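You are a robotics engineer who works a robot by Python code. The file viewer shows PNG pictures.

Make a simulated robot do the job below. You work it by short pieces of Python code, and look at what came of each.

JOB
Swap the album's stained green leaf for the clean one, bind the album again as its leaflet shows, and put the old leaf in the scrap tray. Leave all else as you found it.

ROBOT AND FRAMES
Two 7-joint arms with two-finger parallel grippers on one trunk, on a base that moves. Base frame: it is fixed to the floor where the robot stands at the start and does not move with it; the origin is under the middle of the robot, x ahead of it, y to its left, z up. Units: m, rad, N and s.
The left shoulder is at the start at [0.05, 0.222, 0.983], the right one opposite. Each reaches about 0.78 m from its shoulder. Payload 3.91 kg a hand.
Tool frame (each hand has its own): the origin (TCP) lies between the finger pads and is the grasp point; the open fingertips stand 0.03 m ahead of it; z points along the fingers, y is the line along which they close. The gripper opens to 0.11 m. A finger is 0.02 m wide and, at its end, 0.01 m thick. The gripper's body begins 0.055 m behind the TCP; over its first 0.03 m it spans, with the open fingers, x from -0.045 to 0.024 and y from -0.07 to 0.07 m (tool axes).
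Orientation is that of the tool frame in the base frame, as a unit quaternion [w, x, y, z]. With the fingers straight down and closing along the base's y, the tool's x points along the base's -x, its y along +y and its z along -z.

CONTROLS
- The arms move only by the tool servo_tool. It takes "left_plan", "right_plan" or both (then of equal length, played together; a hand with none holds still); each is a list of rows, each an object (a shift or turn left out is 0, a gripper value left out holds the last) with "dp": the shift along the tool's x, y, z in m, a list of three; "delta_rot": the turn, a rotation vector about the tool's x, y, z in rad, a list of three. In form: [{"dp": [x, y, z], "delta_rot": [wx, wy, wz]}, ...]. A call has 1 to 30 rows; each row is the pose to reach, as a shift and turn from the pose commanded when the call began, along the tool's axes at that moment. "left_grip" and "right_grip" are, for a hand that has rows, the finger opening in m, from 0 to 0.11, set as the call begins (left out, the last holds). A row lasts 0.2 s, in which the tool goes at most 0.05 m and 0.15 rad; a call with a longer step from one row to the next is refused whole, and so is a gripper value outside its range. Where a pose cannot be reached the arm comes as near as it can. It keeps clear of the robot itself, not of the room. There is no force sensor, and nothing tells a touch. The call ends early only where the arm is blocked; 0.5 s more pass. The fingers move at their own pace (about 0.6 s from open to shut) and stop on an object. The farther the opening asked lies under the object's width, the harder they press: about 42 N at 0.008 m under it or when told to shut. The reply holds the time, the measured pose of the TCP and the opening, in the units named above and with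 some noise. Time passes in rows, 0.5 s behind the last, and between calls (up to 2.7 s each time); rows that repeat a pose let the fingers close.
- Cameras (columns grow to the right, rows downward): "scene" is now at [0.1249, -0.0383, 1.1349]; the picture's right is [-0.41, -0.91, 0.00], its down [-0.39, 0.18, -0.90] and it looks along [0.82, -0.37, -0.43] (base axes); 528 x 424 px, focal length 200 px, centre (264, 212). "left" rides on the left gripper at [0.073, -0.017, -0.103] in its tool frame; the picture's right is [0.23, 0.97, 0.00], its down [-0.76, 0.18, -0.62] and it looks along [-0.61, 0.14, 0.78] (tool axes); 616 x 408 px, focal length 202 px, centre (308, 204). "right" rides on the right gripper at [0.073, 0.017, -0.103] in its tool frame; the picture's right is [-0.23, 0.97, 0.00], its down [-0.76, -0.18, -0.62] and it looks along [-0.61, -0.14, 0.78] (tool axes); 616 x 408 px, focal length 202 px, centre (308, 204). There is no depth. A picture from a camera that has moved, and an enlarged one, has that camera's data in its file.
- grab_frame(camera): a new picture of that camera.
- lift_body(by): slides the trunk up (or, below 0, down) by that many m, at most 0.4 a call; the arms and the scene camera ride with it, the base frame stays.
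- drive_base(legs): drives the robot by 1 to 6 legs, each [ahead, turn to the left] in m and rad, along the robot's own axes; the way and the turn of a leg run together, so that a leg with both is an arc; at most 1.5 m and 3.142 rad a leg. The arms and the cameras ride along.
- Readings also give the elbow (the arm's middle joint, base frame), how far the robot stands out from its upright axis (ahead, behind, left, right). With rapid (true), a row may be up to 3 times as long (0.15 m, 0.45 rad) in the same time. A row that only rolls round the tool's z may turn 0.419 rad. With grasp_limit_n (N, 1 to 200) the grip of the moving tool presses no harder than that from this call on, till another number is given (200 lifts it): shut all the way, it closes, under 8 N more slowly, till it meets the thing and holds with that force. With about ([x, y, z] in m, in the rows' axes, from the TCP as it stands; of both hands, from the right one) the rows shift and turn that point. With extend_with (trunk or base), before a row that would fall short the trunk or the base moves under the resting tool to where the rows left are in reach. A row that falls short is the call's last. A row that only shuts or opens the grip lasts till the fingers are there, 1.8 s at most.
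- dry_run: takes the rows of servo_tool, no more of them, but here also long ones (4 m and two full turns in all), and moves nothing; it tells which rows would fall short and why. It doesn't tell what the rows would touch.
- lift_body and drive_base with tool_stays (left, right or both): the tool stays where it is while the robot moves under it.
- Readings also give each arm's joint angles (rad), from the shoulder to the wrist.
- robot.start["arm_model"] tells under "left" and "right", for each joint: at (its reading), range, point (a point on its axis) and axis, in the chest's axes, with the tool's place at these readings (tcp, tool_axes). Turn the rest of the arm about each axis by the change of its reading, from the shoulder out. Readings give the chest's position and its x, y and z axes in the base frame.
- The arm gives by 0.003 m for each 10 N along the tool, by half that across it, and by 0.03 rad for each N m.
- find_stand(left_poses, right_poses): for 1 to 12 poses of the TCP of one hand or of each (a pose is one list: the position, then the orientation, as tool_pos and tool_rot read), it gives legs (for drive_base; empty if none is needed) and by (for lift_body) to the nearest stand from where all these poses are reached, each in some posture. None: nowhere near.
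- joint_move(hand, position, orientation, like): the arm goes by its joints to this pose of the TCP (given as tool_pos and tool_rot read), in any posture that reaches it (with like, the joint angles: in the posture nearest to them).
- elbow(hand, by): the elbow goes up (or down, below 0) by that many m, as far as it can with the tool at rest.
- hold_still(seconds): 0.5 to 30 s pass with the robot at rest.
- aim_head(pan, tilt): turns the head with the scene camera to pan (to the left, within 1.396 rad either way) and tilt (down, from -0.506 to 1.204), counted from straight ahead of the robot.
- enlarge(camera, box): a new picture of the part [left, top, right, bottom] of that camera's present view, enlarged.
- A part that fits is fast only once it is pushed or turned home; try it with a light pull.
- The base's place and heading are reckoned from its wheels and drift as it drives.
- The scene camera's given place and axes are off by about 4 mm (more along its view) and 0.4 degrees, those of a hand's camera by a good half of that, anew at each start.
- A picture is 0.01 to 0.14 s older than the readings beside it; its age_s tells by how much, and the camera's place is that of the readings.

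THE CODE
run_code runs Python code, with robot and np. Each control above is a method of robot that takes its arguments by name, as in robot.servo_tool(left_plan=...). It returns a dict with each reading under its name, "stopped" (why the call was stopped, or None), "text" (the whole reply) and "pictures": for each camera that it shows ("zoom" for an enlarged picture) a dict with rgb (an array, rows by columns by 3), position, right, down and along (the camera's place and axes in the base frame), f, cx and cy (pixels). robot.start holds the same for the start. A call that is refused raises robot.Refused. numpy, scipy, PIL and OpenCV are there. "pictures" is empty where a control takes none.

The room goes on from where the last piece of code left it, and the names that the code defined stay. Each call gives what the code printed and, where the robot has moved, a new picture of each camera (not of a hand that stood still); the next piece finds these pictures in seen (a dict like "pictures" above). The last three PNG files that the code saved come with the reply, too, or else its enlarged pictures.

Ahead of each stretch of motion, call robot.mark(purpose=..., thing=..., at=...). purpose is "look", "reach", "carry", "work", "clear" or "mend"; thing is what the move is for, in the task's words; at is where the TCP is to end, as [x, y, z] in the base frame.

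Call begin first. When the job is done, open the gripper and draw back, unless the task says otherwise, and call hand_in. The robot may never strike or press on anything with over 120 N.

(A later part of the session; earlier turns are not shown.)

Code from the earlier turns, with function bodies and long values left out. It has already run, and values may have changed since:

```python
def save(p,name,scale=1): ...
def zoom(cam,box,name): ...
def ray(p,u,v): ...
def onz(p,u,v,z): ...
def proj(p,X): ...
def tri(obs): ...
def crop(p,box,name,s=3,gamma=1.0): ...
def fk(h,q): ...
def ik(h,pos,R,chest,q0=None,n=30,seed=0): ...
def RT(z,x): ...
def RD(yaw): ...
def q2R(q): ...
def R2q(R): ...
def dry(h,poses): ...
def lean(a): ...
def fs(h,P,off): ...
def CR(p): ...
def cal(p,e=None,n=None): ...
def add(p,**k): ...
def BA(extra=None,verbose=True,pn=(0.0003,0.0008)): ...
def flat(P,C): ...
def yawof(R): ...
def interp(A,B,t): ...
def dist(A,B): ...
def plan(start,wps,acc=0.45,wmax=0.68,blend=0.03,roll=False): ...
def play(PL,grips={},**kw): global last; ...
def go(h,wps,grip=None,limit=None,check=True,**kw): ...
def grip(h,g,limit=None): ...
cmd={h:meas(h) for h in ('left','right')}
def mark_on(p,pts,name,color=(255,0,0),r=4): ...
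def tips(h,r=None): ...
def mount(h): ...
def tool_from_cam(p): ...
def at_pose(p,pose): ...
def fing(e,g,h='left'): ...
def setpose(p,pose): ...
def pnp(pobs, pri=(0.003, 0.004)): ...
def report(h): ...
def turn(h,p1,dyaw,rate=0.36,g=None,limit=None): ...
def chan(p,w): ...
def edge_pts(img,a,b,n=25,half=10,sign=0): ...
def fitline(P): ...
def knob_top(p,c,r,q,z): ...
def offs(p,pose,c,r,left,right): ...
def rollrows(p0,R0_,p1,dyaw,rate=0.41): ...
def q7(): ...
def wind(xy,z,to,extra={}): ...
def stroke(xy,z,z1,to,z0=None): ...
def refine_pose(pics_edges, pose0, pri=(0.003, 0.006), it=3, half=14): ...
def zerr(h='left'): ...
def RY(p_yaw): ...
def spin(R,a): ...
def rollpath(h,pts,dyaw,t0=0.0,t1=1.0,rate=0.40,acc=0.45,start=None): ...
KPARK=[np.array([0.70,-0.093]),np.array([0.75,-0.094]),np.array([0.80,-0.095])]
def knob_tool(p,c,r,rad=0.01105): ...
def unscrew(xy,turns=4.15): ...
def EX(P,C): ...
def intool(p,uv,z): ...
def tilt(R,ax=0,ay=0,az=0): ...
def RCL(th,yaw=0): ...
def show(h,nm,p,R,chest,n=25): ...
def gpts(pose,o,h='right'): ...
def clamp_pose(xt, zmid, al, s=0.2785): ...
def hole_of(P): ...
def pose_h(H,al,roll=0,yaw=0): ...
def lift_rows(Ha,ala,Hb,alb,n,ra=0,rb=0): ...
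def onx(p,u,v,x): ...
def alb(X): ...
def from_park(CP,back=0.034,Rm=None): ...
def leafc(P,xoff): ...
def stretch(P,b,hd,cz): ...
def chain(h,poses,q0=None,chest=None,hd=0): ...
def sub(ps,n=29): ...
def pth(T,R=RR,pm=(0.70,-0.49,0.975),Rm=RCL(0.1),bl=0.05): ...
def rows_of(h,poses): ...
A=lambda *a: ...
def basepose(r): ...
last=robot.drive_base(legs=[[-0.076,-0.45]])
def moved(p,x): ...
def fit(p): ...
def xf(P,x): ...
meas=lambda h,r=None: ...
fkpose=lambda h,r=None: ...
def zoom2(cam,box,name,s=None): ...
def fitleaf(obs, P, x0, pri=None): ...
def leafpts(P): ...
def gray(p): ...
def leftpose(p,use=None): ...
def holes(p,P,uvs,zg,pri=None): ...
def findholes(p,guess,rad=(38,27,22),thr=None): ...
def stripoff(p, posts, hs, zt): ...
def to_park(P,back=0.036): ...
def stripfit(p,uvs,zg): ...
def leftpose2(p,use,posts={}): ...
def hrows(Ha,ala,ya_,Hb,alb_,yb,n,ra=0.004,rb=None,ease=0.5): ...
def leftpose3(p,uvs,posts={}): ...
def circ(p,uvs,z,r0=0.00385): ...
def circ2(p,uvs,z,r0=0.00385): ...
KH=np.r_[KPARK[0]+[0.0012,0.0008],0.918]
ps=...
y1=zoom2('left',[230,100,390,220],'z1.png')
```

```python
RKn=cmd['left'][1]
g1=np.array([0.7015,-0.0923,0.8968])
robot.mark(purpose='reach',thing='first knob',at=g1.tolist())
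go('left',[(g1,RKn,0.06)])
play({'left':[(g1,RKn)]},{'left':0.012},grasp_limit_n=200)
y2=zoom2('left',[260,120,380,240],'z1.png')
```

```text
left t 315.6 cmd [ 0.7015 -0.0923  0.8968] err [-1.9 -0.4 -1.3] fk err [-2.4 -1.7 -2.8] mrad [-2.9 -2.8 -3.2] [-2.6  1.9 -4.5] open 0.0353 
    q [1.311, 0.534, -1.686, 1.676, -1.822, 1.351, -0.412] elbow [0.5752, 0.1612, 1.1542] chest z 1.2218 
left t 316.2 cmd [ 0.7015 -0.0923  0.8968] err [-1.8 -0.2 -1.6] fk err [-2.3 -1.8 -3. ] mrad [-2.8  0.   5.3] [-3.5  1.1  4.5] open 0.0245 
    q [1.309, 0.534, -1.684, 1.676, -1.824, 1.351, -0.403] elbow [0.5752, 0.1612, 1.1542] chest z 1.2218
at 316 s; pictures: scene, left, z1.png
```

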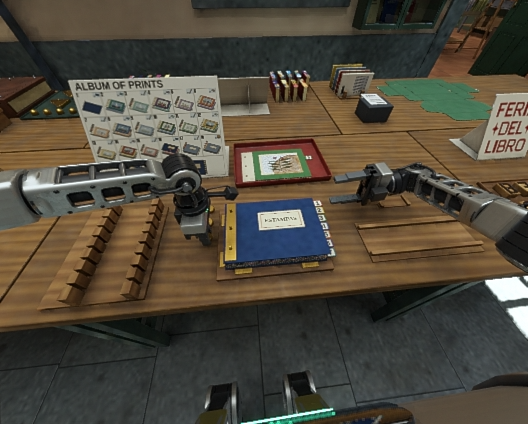

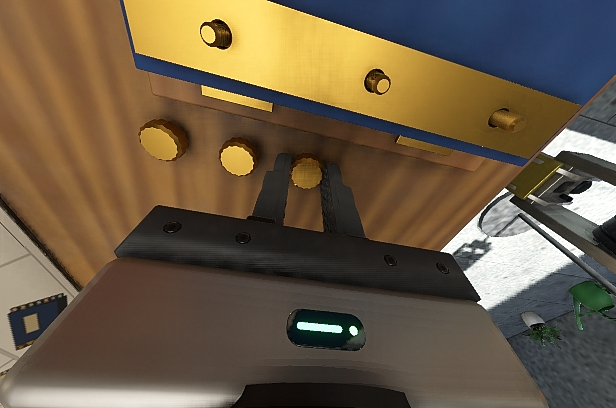

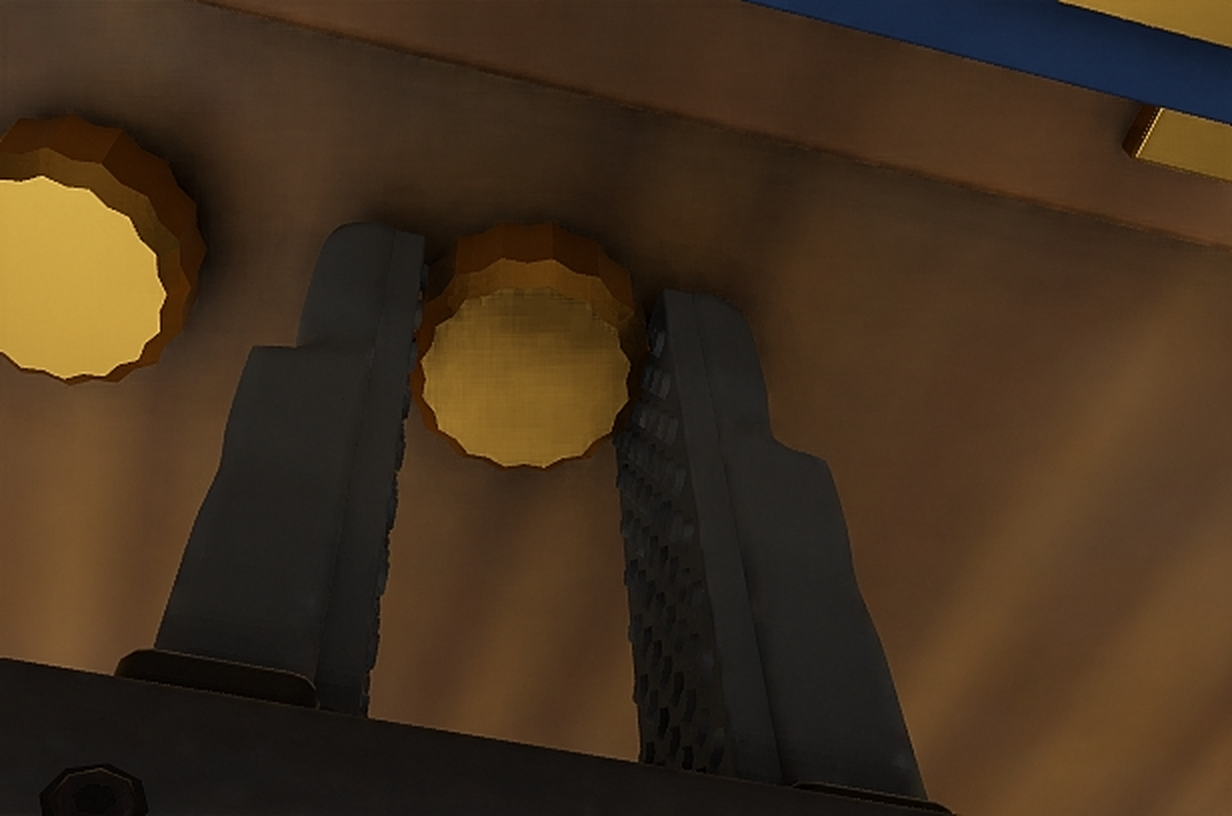

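```python
def in_hand(p,c,r):
    P,R=cmd['left']; q=cal(p)
    for dz in (0.018,0.019,0.020,0.021,0.022):
        s,e=knob_top(p,c,r,q,P[2]-dz); print(dz,'tool xy mm',np.round(R.T@np.r_[s[:2]-P[:2],0]*1000,2)[:2],'r',round(s[2]*1000,2),round(e*1000,2))
in_hand(y2,(527,377),(103,90))
H1=np.array([0.6327,-0.1592,0.992])
ps=rollpath('left',[((0.7015,-0.0923,0.975),0.18,0.03),(H1,0.18)],2.85-q7(),t0=0.2,t1=1.0,rate=0.40)
print(len(ps)); 
for p,R in ps: print(np.round(p,4),round(np.arctan2(R[1,0],R[0,0]),2))
print(dry('left',ps))
```

```text
0.018 tool xy mm [ 1.65 -0.38] r 10.65 0.29
0.019 tool xy mm [ 1.07 -0.25] r 10.74 0.29
0.02 tool xy mm [ 0.49 -0.12] r 10.82 0.3
0.021 tool xy mm [-0.09  0.01] r 10.91 0.3
0.022 tool xy mm [-0.67  0.14] r 10.99 0.3
13
[ 0.7015 -0.0923  0.9011] -1.59
[ 0.7015 -0.0923  0.9067] -1.59
[ 0.7015 -0.0923  0.9198] -1.43
[ 0.7011 -0.0927  0.9342] -1.1
[ 0.6998 -0.094   0.9522] -0.78
[ 0.6945 -0.0991  0.9667] -0.45
[ 0.684  -0.1093  0.9763] -0.13
[ 0.6721 -0.1209  0.9823] 0.2
[ 0.6592 -0.1335  0.9855] 0.52
[ 0.6489 -0.1434  0.988 ] 0.85
[ 0.6397 -0.1524  0.9903] 1.17
[ 0.6358 -0.1562  0.9912] 1.5
[ 0.6327 -0.1592  0.992 ] 1.66
every row is in reach
at 316 s; pictures: scene
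```

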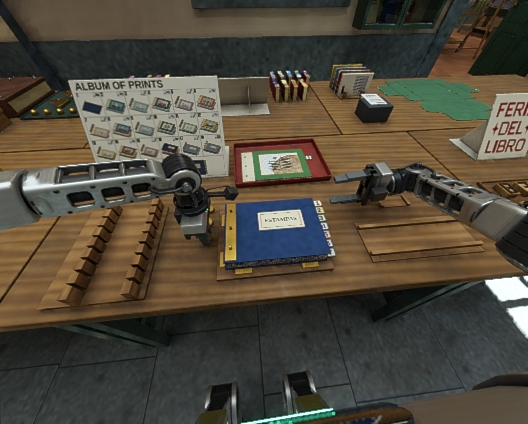

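```python
robot.mark(purpose='carry',thing='first knob',at=[0.6327,-0.1592,0.954])
ps=rollpath('left',[((0.7015,-0.0923,0.975),0.18,0.03),(H1,0.18)],2.80-q7(),t0=0.2,t1=1.0,rate=0.40)
play({'left':ps},{},rapid=True)
y3=zoom2('left',[260,100,380,220],'z1.png')
y4=zoom2('right',[270,80,370,180],'z2.png')
```

```text
left t 319.5 cmd [ 0.6327 -0.1592  0.992 ] err [-1.7 -0.6  0. ] fk err [-3.6 -0.1  0.4] mrad [-0.1  2.8 -2.3] [-0.   2.  -2.2] open 0.0245 
    q [0.995, 0.312, -1.093, 1.936, -2.021, 1.99, 3.004] elbow [0.5683, 0.1017, 1.0698] chest z 1.2226
at 319 s; pictures: scene, left, z1.png, z2.png
```

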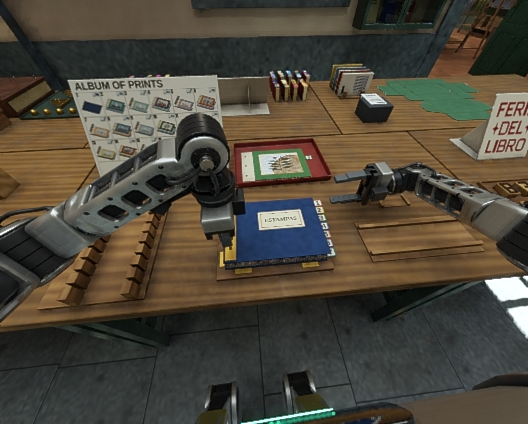

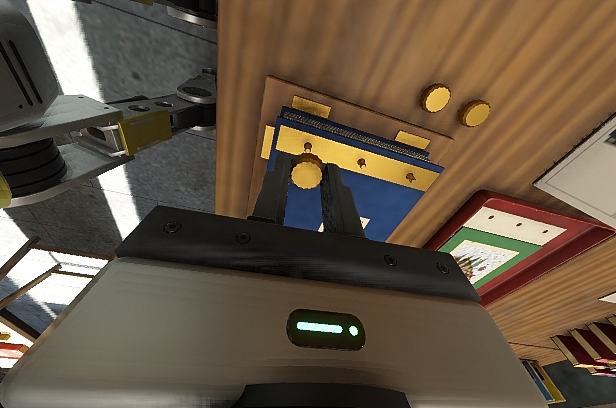

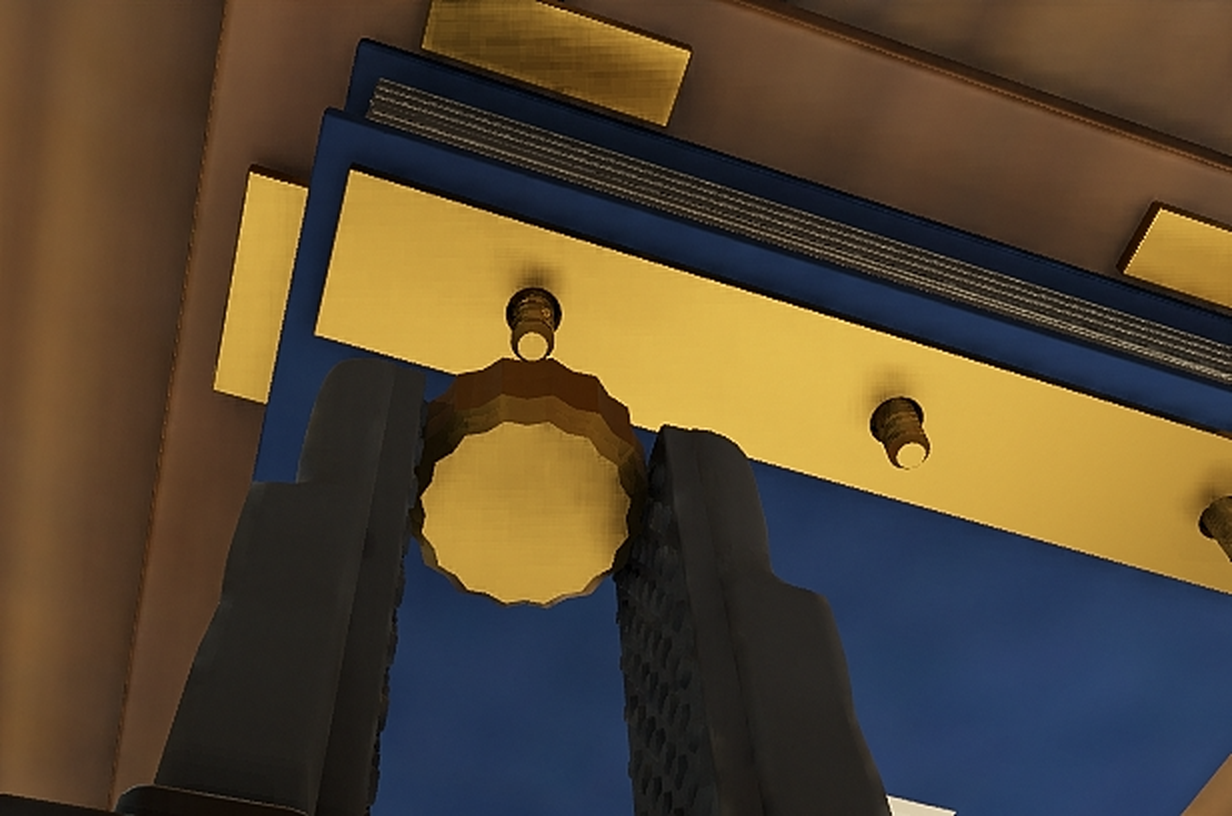

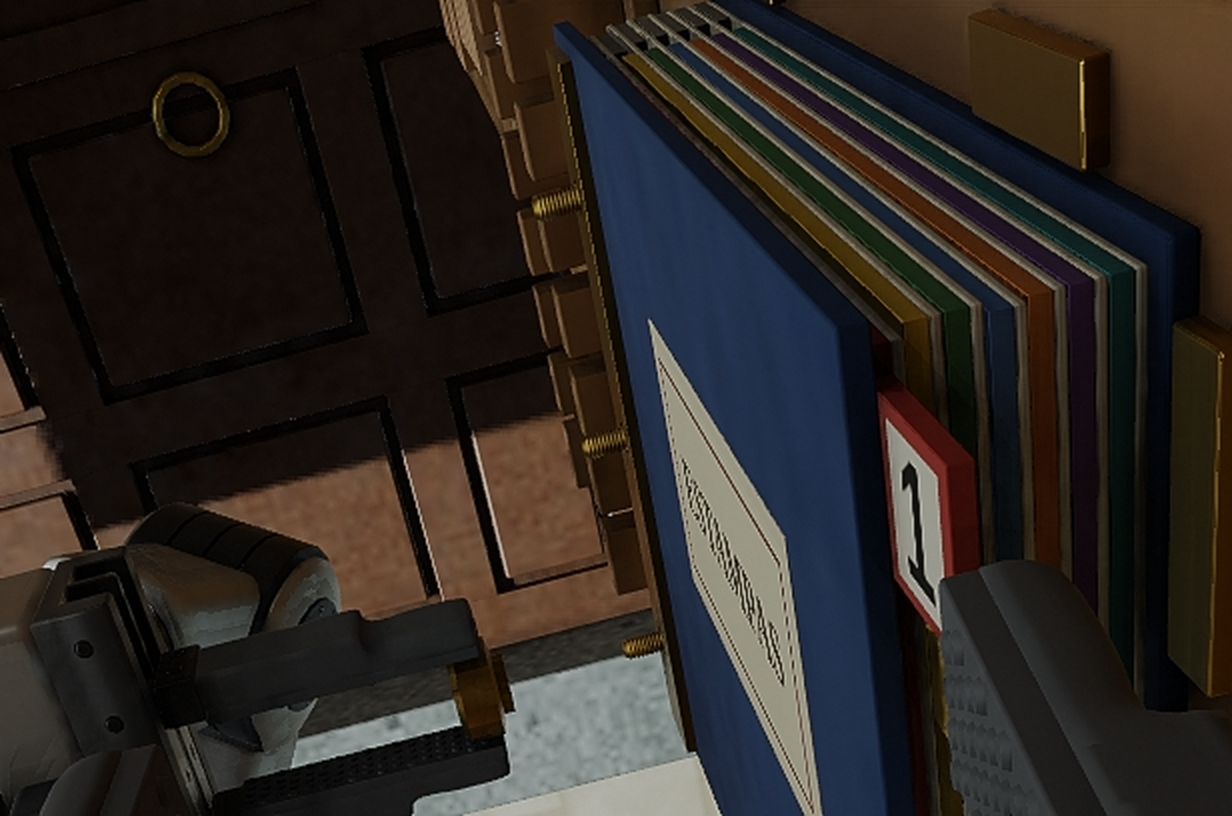

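```python
in_hand(y3,(527,512),(103,90))
def blob(p,c,r=22,thr=None):
    im=p['rgb'].astype(float); x0,y0=int(c[0]-r),int(c[1]-r); s=im[y0:y0+2*r,x0:x0+2*r]; g=s[...,0]*0.5+s[...,1]*0.5
    t=thr or 0.5*(g[r-3:r+3,r-3:r+3].mean()+np.percentile(g,8))
    from scipy.ndimage import label
    L,n=label(g>t); m=L==L[r,r]; yy,xx=np.nonzero(m); return np.array([xx.mean()+x0+0.5,yy.mean()+y0+0.5]),m.sum()
print(blob(y3,(533,345),20),blob(y3,(910,455),20))
q=cal(y3)
for z in (0.9232,0.9242,0.9252):
    a=onz(q,533,345.5,z); b=onz(q,910,455.5,z); print(z,a,b,np.linalg.norm(a-b))
q=cal(y4)
def ony(p,u,v,y):
    o,d=ray(p,u,v); return o+d*(y-o[1])/d[1]
print('post1',ony(q,625,649,-0.1593),'post2',ony(q,584,446,-0.1606),'post3',ony(q,533,208,-0.1617))
print('collar',ony(q,510,683,-0.1593))
y5=zoom2('right',[298,150,338,178],'z1.png')
y6=zoom2('scene',[205,225,255,265],'z2.png')
```

```text
0.018 tool xy mm [ 1.8  -0.43] r 10.76 0.19
0.019 tool xy mm [ 1.22 -0.3 ] r 10.85 0.19
0.02 tool xy mm [ 0.64 -0.17] r 10.93 0.19
0.021 tool xy mm [ 0.06 -0.04] r 11.02 0.19
0.022 tool xy mm [-0.52  0.09] r 11.11 0.2
(array([532.6881, 346.7074]), np.int64(675)) (array([911.8825, 461.0951]), np.int64(983))
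0.9232 [ 0.6339 -0.1606  0.9232] [ 0.6902 -0.1622  0.9232] 0.05628469679532654
0.9242 [ 0.6338 -0.1601  0.9242] [ 0.6897 -0.1617  0.9242] 0.05596424361976833
0.9252 [ 0.6337 -0.1597  0.9252] [ 0.6893 -0.1613  0.9252] 0.05564379044421012
post1 [ 0.6319 -0.1593  0.9241] post2 [ 0.6883 -0.1606  0.9236] post3 [ 0.7444 -0.1617  0.9237]
collar [ 0.6309 -0.1593  0.9564]
at 319 s; pictures: z1.png, z2.png
```

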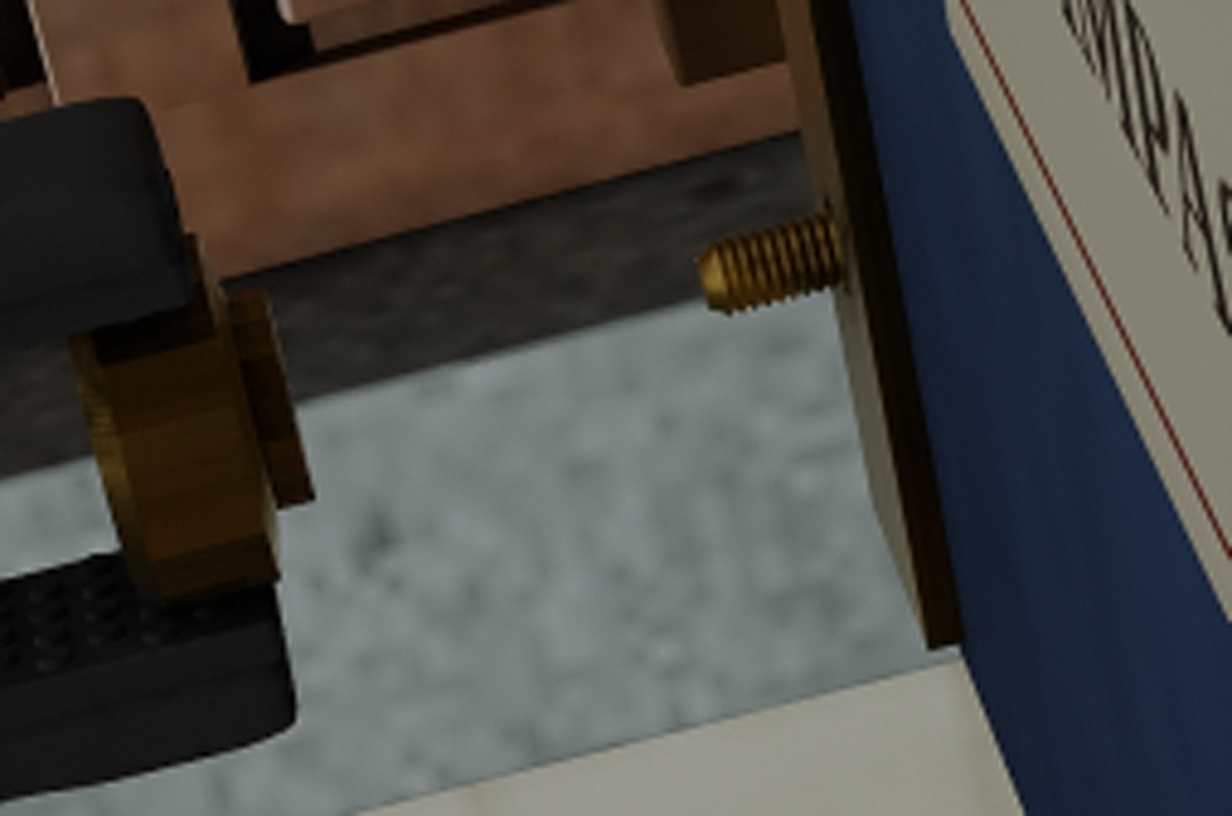

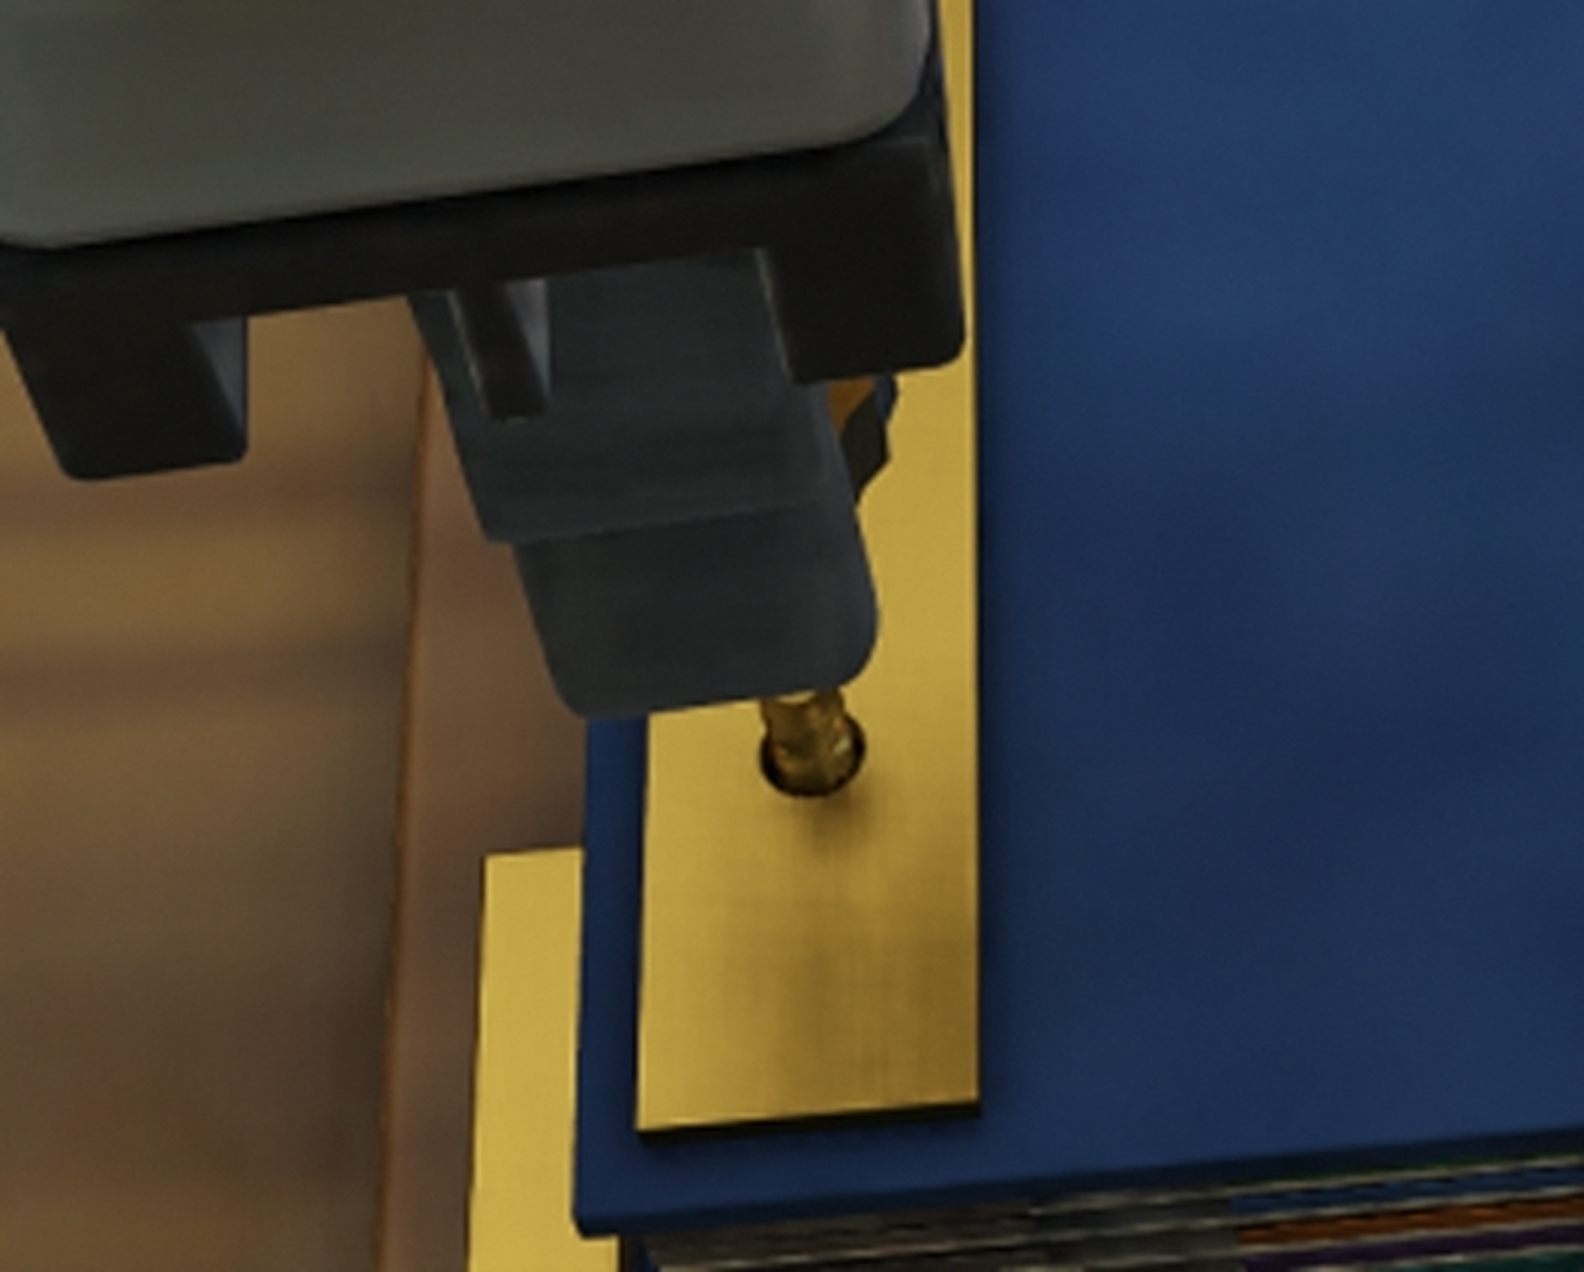

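```python
KX1=np.array([0.6337,-0.1600]); Rk=cmd['left'][1]
go('left',[(np.r_[KX1,0.968],Rk,0.07,0.004),(np.r_[KX1,0.9540],Rk,0.02)])
y3=zoom2('left',[260,110,380,230],'z1.png')
y5=zoom2('right',[298,144,338,172],'z2.png')
```

```text
left t 321.0 cmd [ 0.6337 -0.16    0.954 ] err [-2.8 -0.7 -0.2] fk err [-2.3 -0.6 -0.6] mrad [ 1.4  1.4 -5.2] [ 0.9  2.1 -3.8] open 0.0245 
    q [0.969, 0.339, -1.182, 1.901, -2.073, 1.881, 2.979] elbow [0.5586, 0.109, 1.0654] chest z 1.2211
at 321 s; pictures: scene, left, z1.png, z2.png
```

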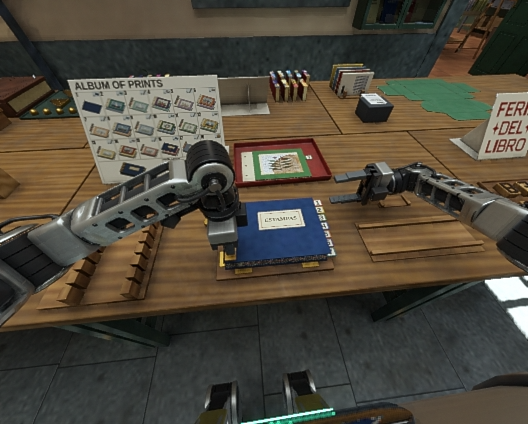

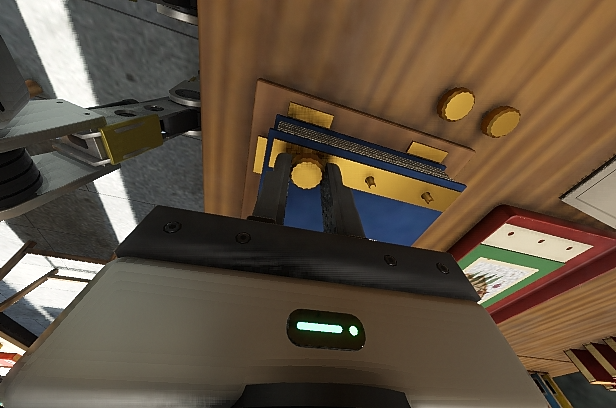

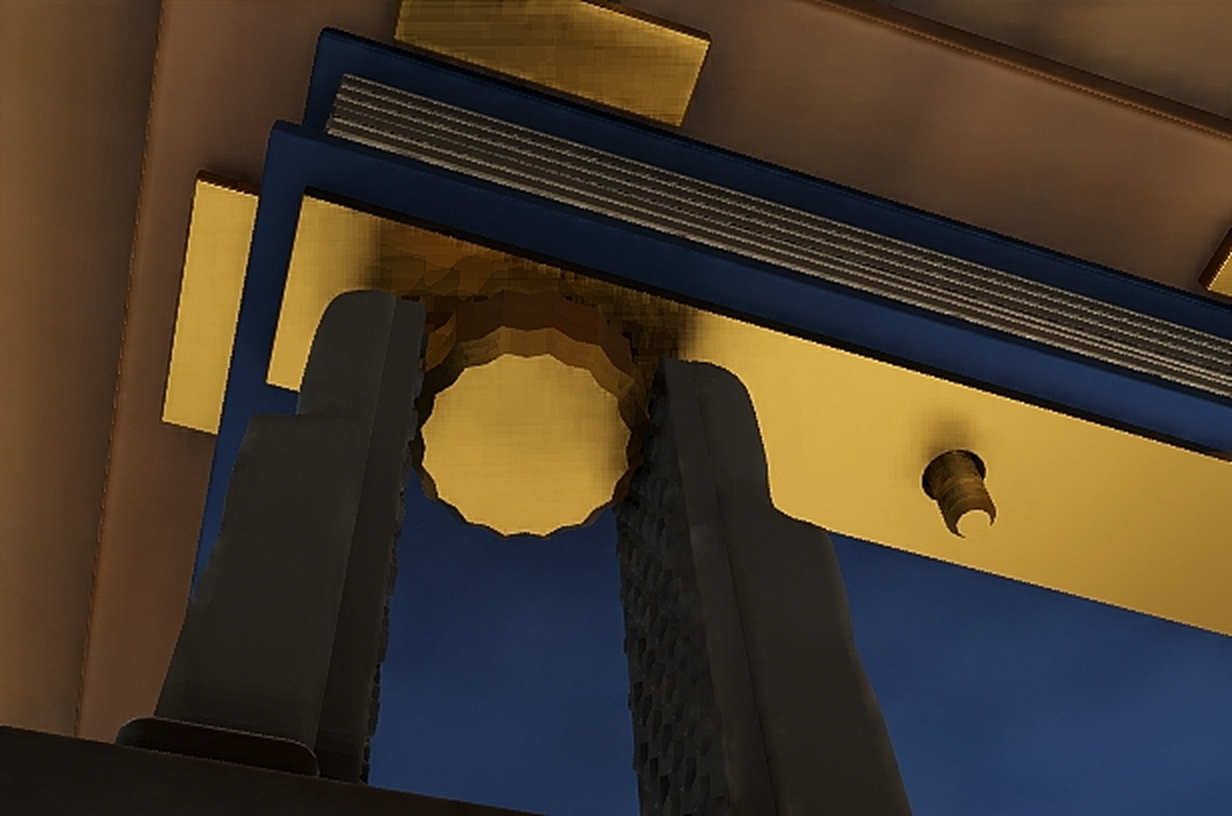

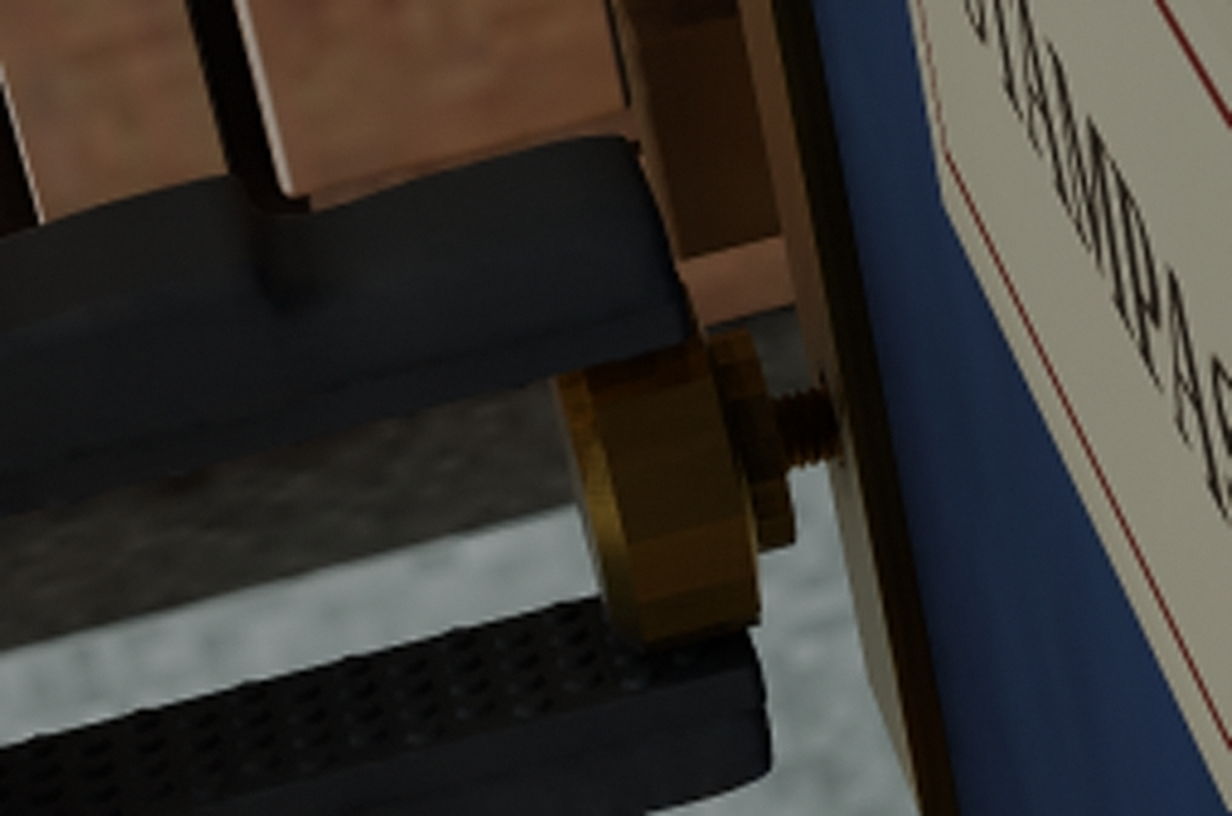

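```python
print('collar',ony(cal(y5),773,437,-0.1593))
robot.mark(purpose='work',thing='first knob',at=[float(KX1[0]),float(KX1[1]),0.9485])
turn=0
p=np.r_[KX1,0.9522]; R=cmd['left'][1]; d=-2.85-q7()
play({'left':[(p,R)]+rollrows(p,R,np.r_[KX1,0.9510],d)},{}); turn+=d
print(turn/2/np.pi,zerr())
y3=zoom2('left',[260,110,380,230],'z1.png')
y5=zoom2('right',[298,144,338,172],'z2.png')
```

```text
collar [ 0.6318 -0.1593  0.9189]
left t 324.7 cmd [ 0.6337 -0.16    0.951 ] err [-1.9 -1.5  1.9] fk err [-2.3 -0.7  1. ] mrad [-4.8 -4.1  5.8] [-4.3 -1.1  3.8] open 0.0245 
    q [1.45, 0.401, -1.707, 1.904, -1.738, 1.431, -2.69] elbow [0.6027, 0.1236, 1.1875] chest z 1.2207 
-0.9277141632826581 0.0014699990228995707
at 325 s; pictures: scene, left, z1.png, z2.png
```

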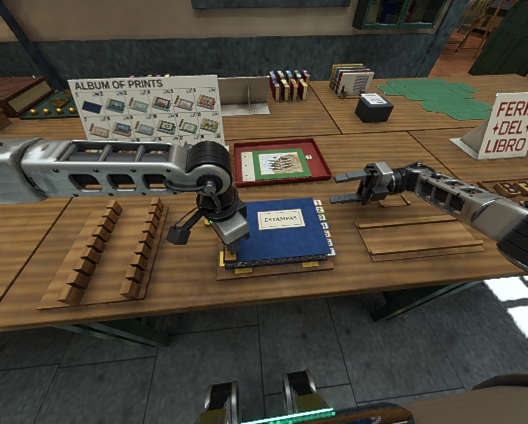

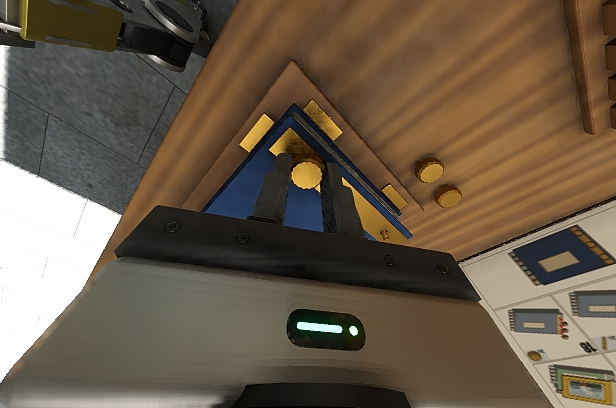

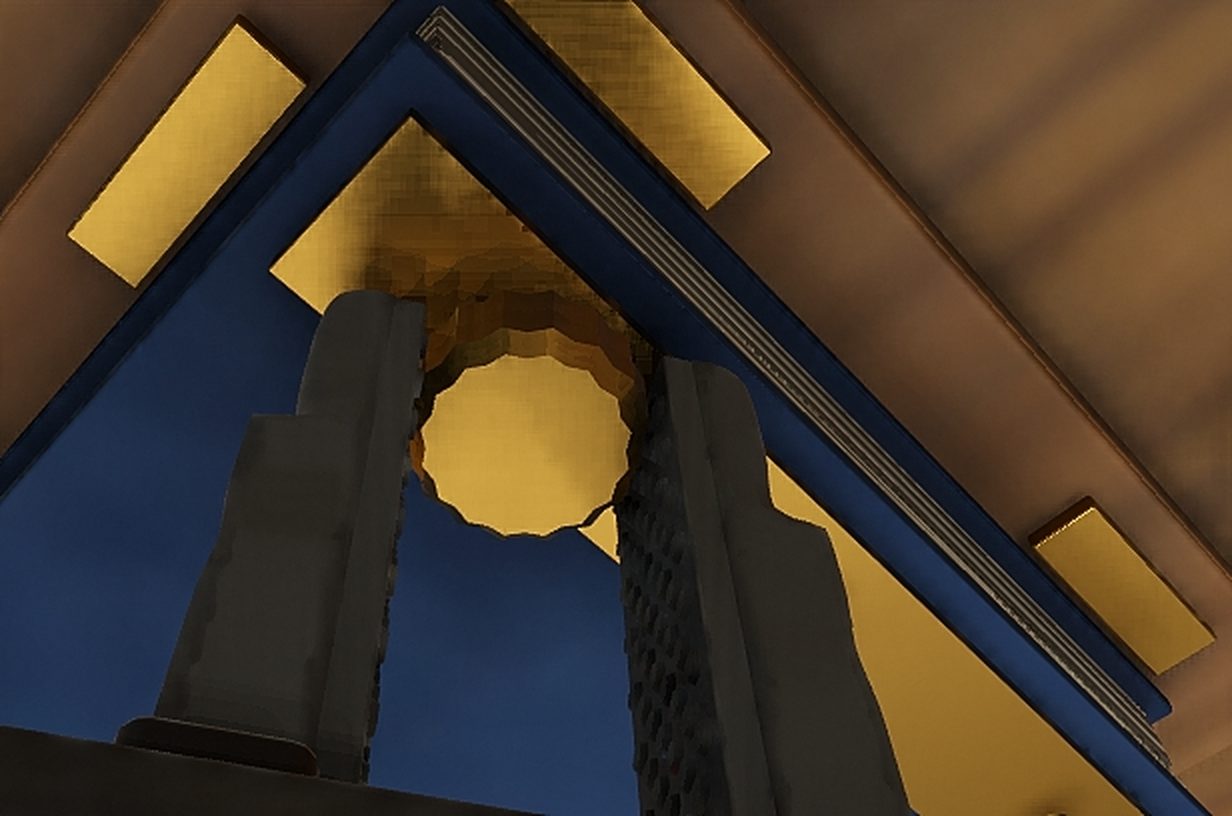

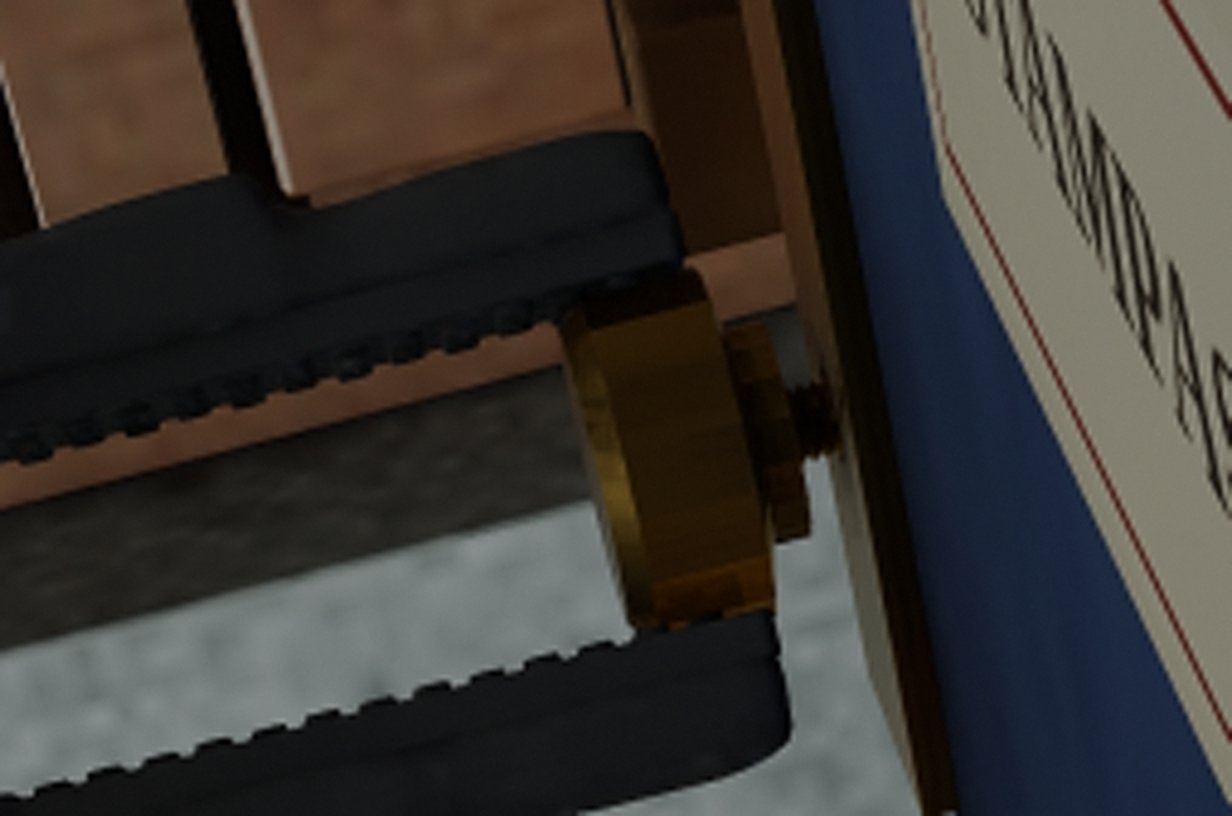

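```python
print('collar',ony(cal(y5),788,429,-0.1593))
wind(KX1,0.9518,2.80)
turn+=stroke(KX1,0.9518,0.9500,-2.85,z0=0.9510)
print(turn/2/np.pi,zerr())
y3=zoom2('left',[260,110,380,230],'z1.png')
y5=zoom2('right',[298,144,338,172],'z2.png')
```

```text
collar [ 0.6322 -0.1593  0.9177]
left t 328.5 cmd [ 0.6337 -0.16    0.9518] err [-1.5 -1.7 -1.9] fk err [-2.6 -1.1 -0.9] mrad [-3.2 -2.4  4.8] [-2.9  0.6  3.3] open 0.0324 
    q [1.072, 0.375, -1.302, 1.902, -1.991, 1.775, 2.697] elbow [0.5676, 0.1162, 1.0923] chest z 1.2208 
left t 332.6 cmd [ 0.6337 -0.16    0.95  ] err [-1.1 -1.4 -0.6] fk err [-1.1 -1.  -0.3] mrad [ 0.   0.  -7.2] [-2.  -2.  -6.7] open 0.0245 
    q [1.459, 0.396, -1.724, 1.897, -1.735, 1.417, -2.758] elbow [0.5997, 0.1254, 1.1866] chest z 1.2208 
-1.8105466326134017 -0.00043315727579684715
at 333 s; pictures: scene, left, z1.png, z2.png
```

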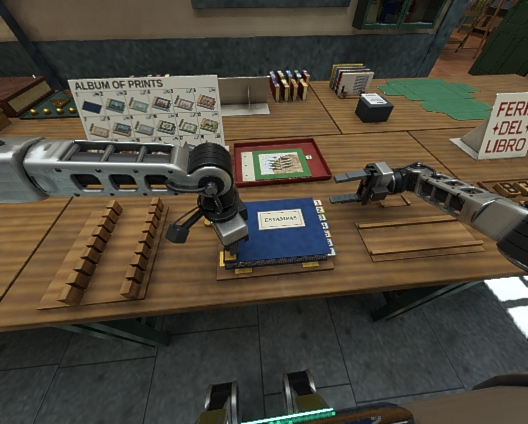

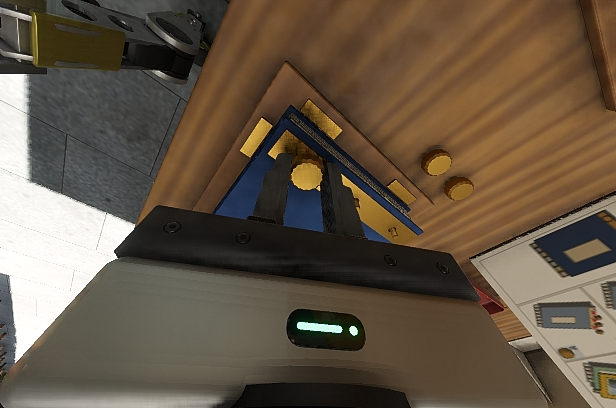

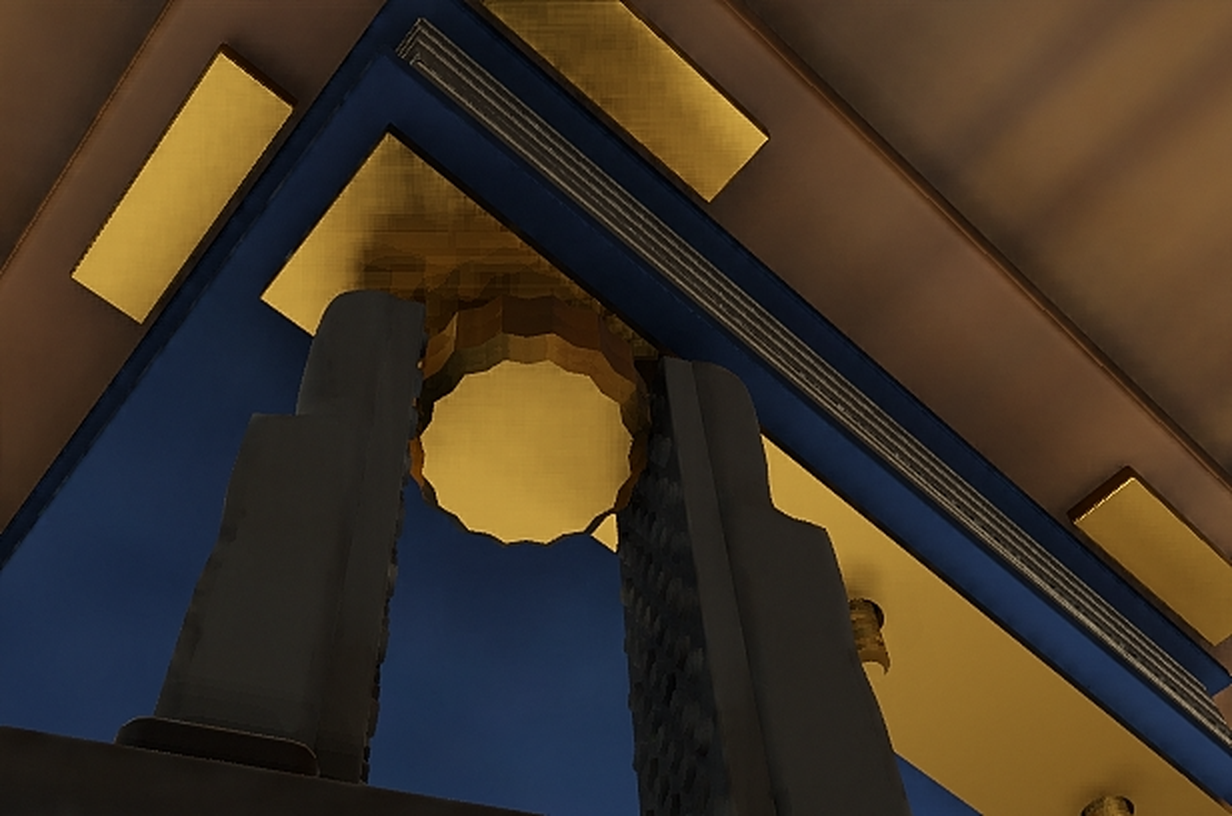

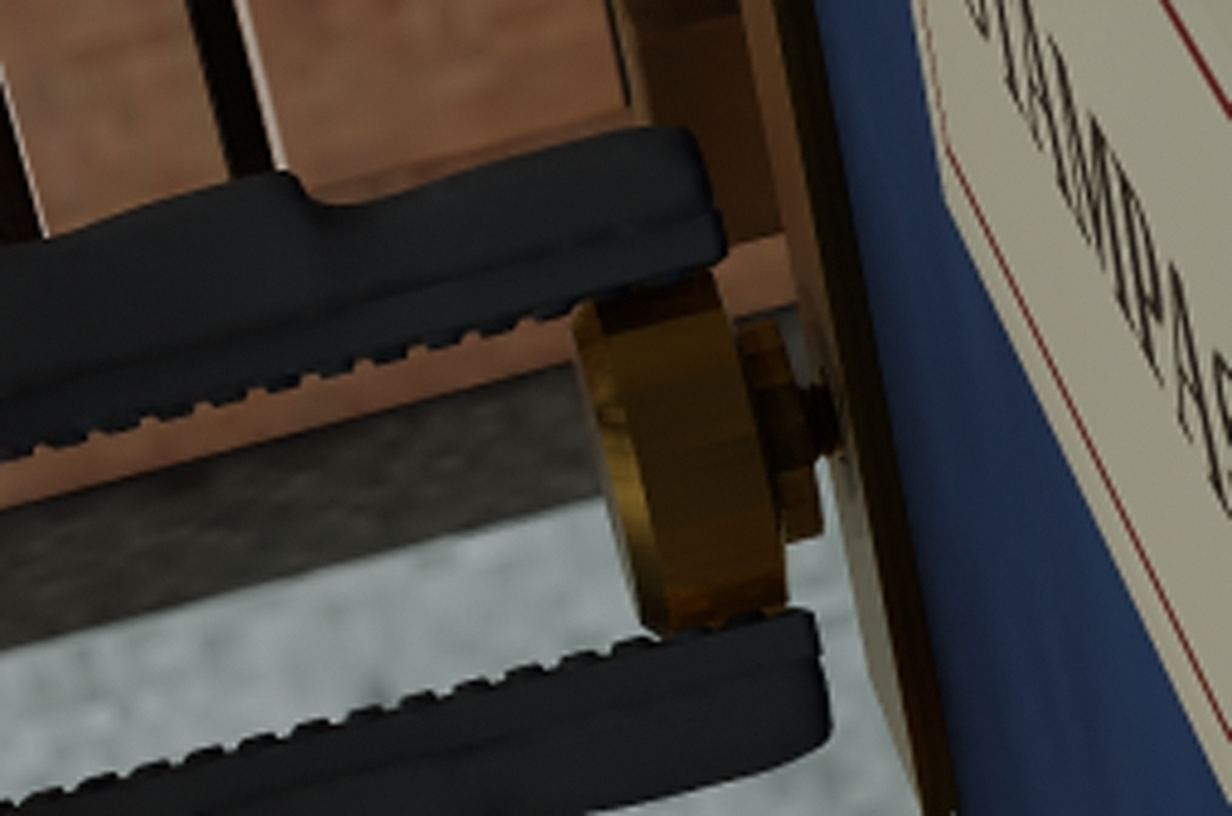

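```python
print('collar',ony(cal(y5),800,427,-0.1593))
for z in (0.9512,0.9503):
    wind(KX1,z,2.90)
    turn+=stroke(KX1,z,z-0.0014,-2.90,z0=z-0.0004)
print(turn/2/np.pi,zerr())
y3=zoom2('left',[260,110,380,230],'z1.png')
y5=zoom2('right',[298,144,338,172],'z2.png')
```

```text
collar [ 0.6321 -0.1593  0.9168]
left t 336.5 cmd [ 0.6337 -0.16    0.9512] err [-1.2  0.7 -0.6] fk err [-3.1  0.2 -0.6] mrad [ 1.3 -1.5  4.7] [ 0.2 -0.4  4.1] open 0.0327 
    q [1.08, 0.375, -1.302, 1.904, -1.984, 1.78, 2.812] elbow [0.573, 0.1182, 1.0898] chest z 1.2178 
left t 340.5 cmd [ 0.6337 -0.16    0.9498] err [-1.6 -0.6 -0. ] fk err [-2.7 -0.7  0.9] mrad [-2.2 -3.3 -3.7] [-1.4 -2.6 -3.1] open 0.0248 
    q [1.47, 0.396, -1.737, 1.902, -1.73, 1.407, -2.803] elbow [0.601, 0.122, 1.1875] chest z 1.222 
left t 344.5 cmd [ 0.6337 -0.16    0.9503] err [-1.2 -0.5 -0.4] fk err [-2.4 -1.2 -0. ] mrad [-0.3 -2.8  2.5] [-2.8 -2.3  4.7] open 0.0326 
    q [1.08, 0.38, -1.312, 1.902, -1.988, 1.765, 2.801] elbow [0.5726, 0.1171, 1.0931] chest z 1.2208 
left t 348.6 cmd [ 0.6337 -0.16    0.9489] err [-2.7 -1.2 -0.3] fk err [-2.8 -1.9  0.5] mrad [ 0.5 -2.8 -5.7] [ 0.  -3.1 -8.2] open 0.0256 
    q [1.466, 0.394, -1.733, 1.901, -1.733, 1.412, -2.805] elbow [0.5994, 0.1218, 1.1867] chest z 1.2207 
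-3.6269819981212033 8.373911987413774e-05
at 349 s; pictures: scene, z1.png, z2.png
```

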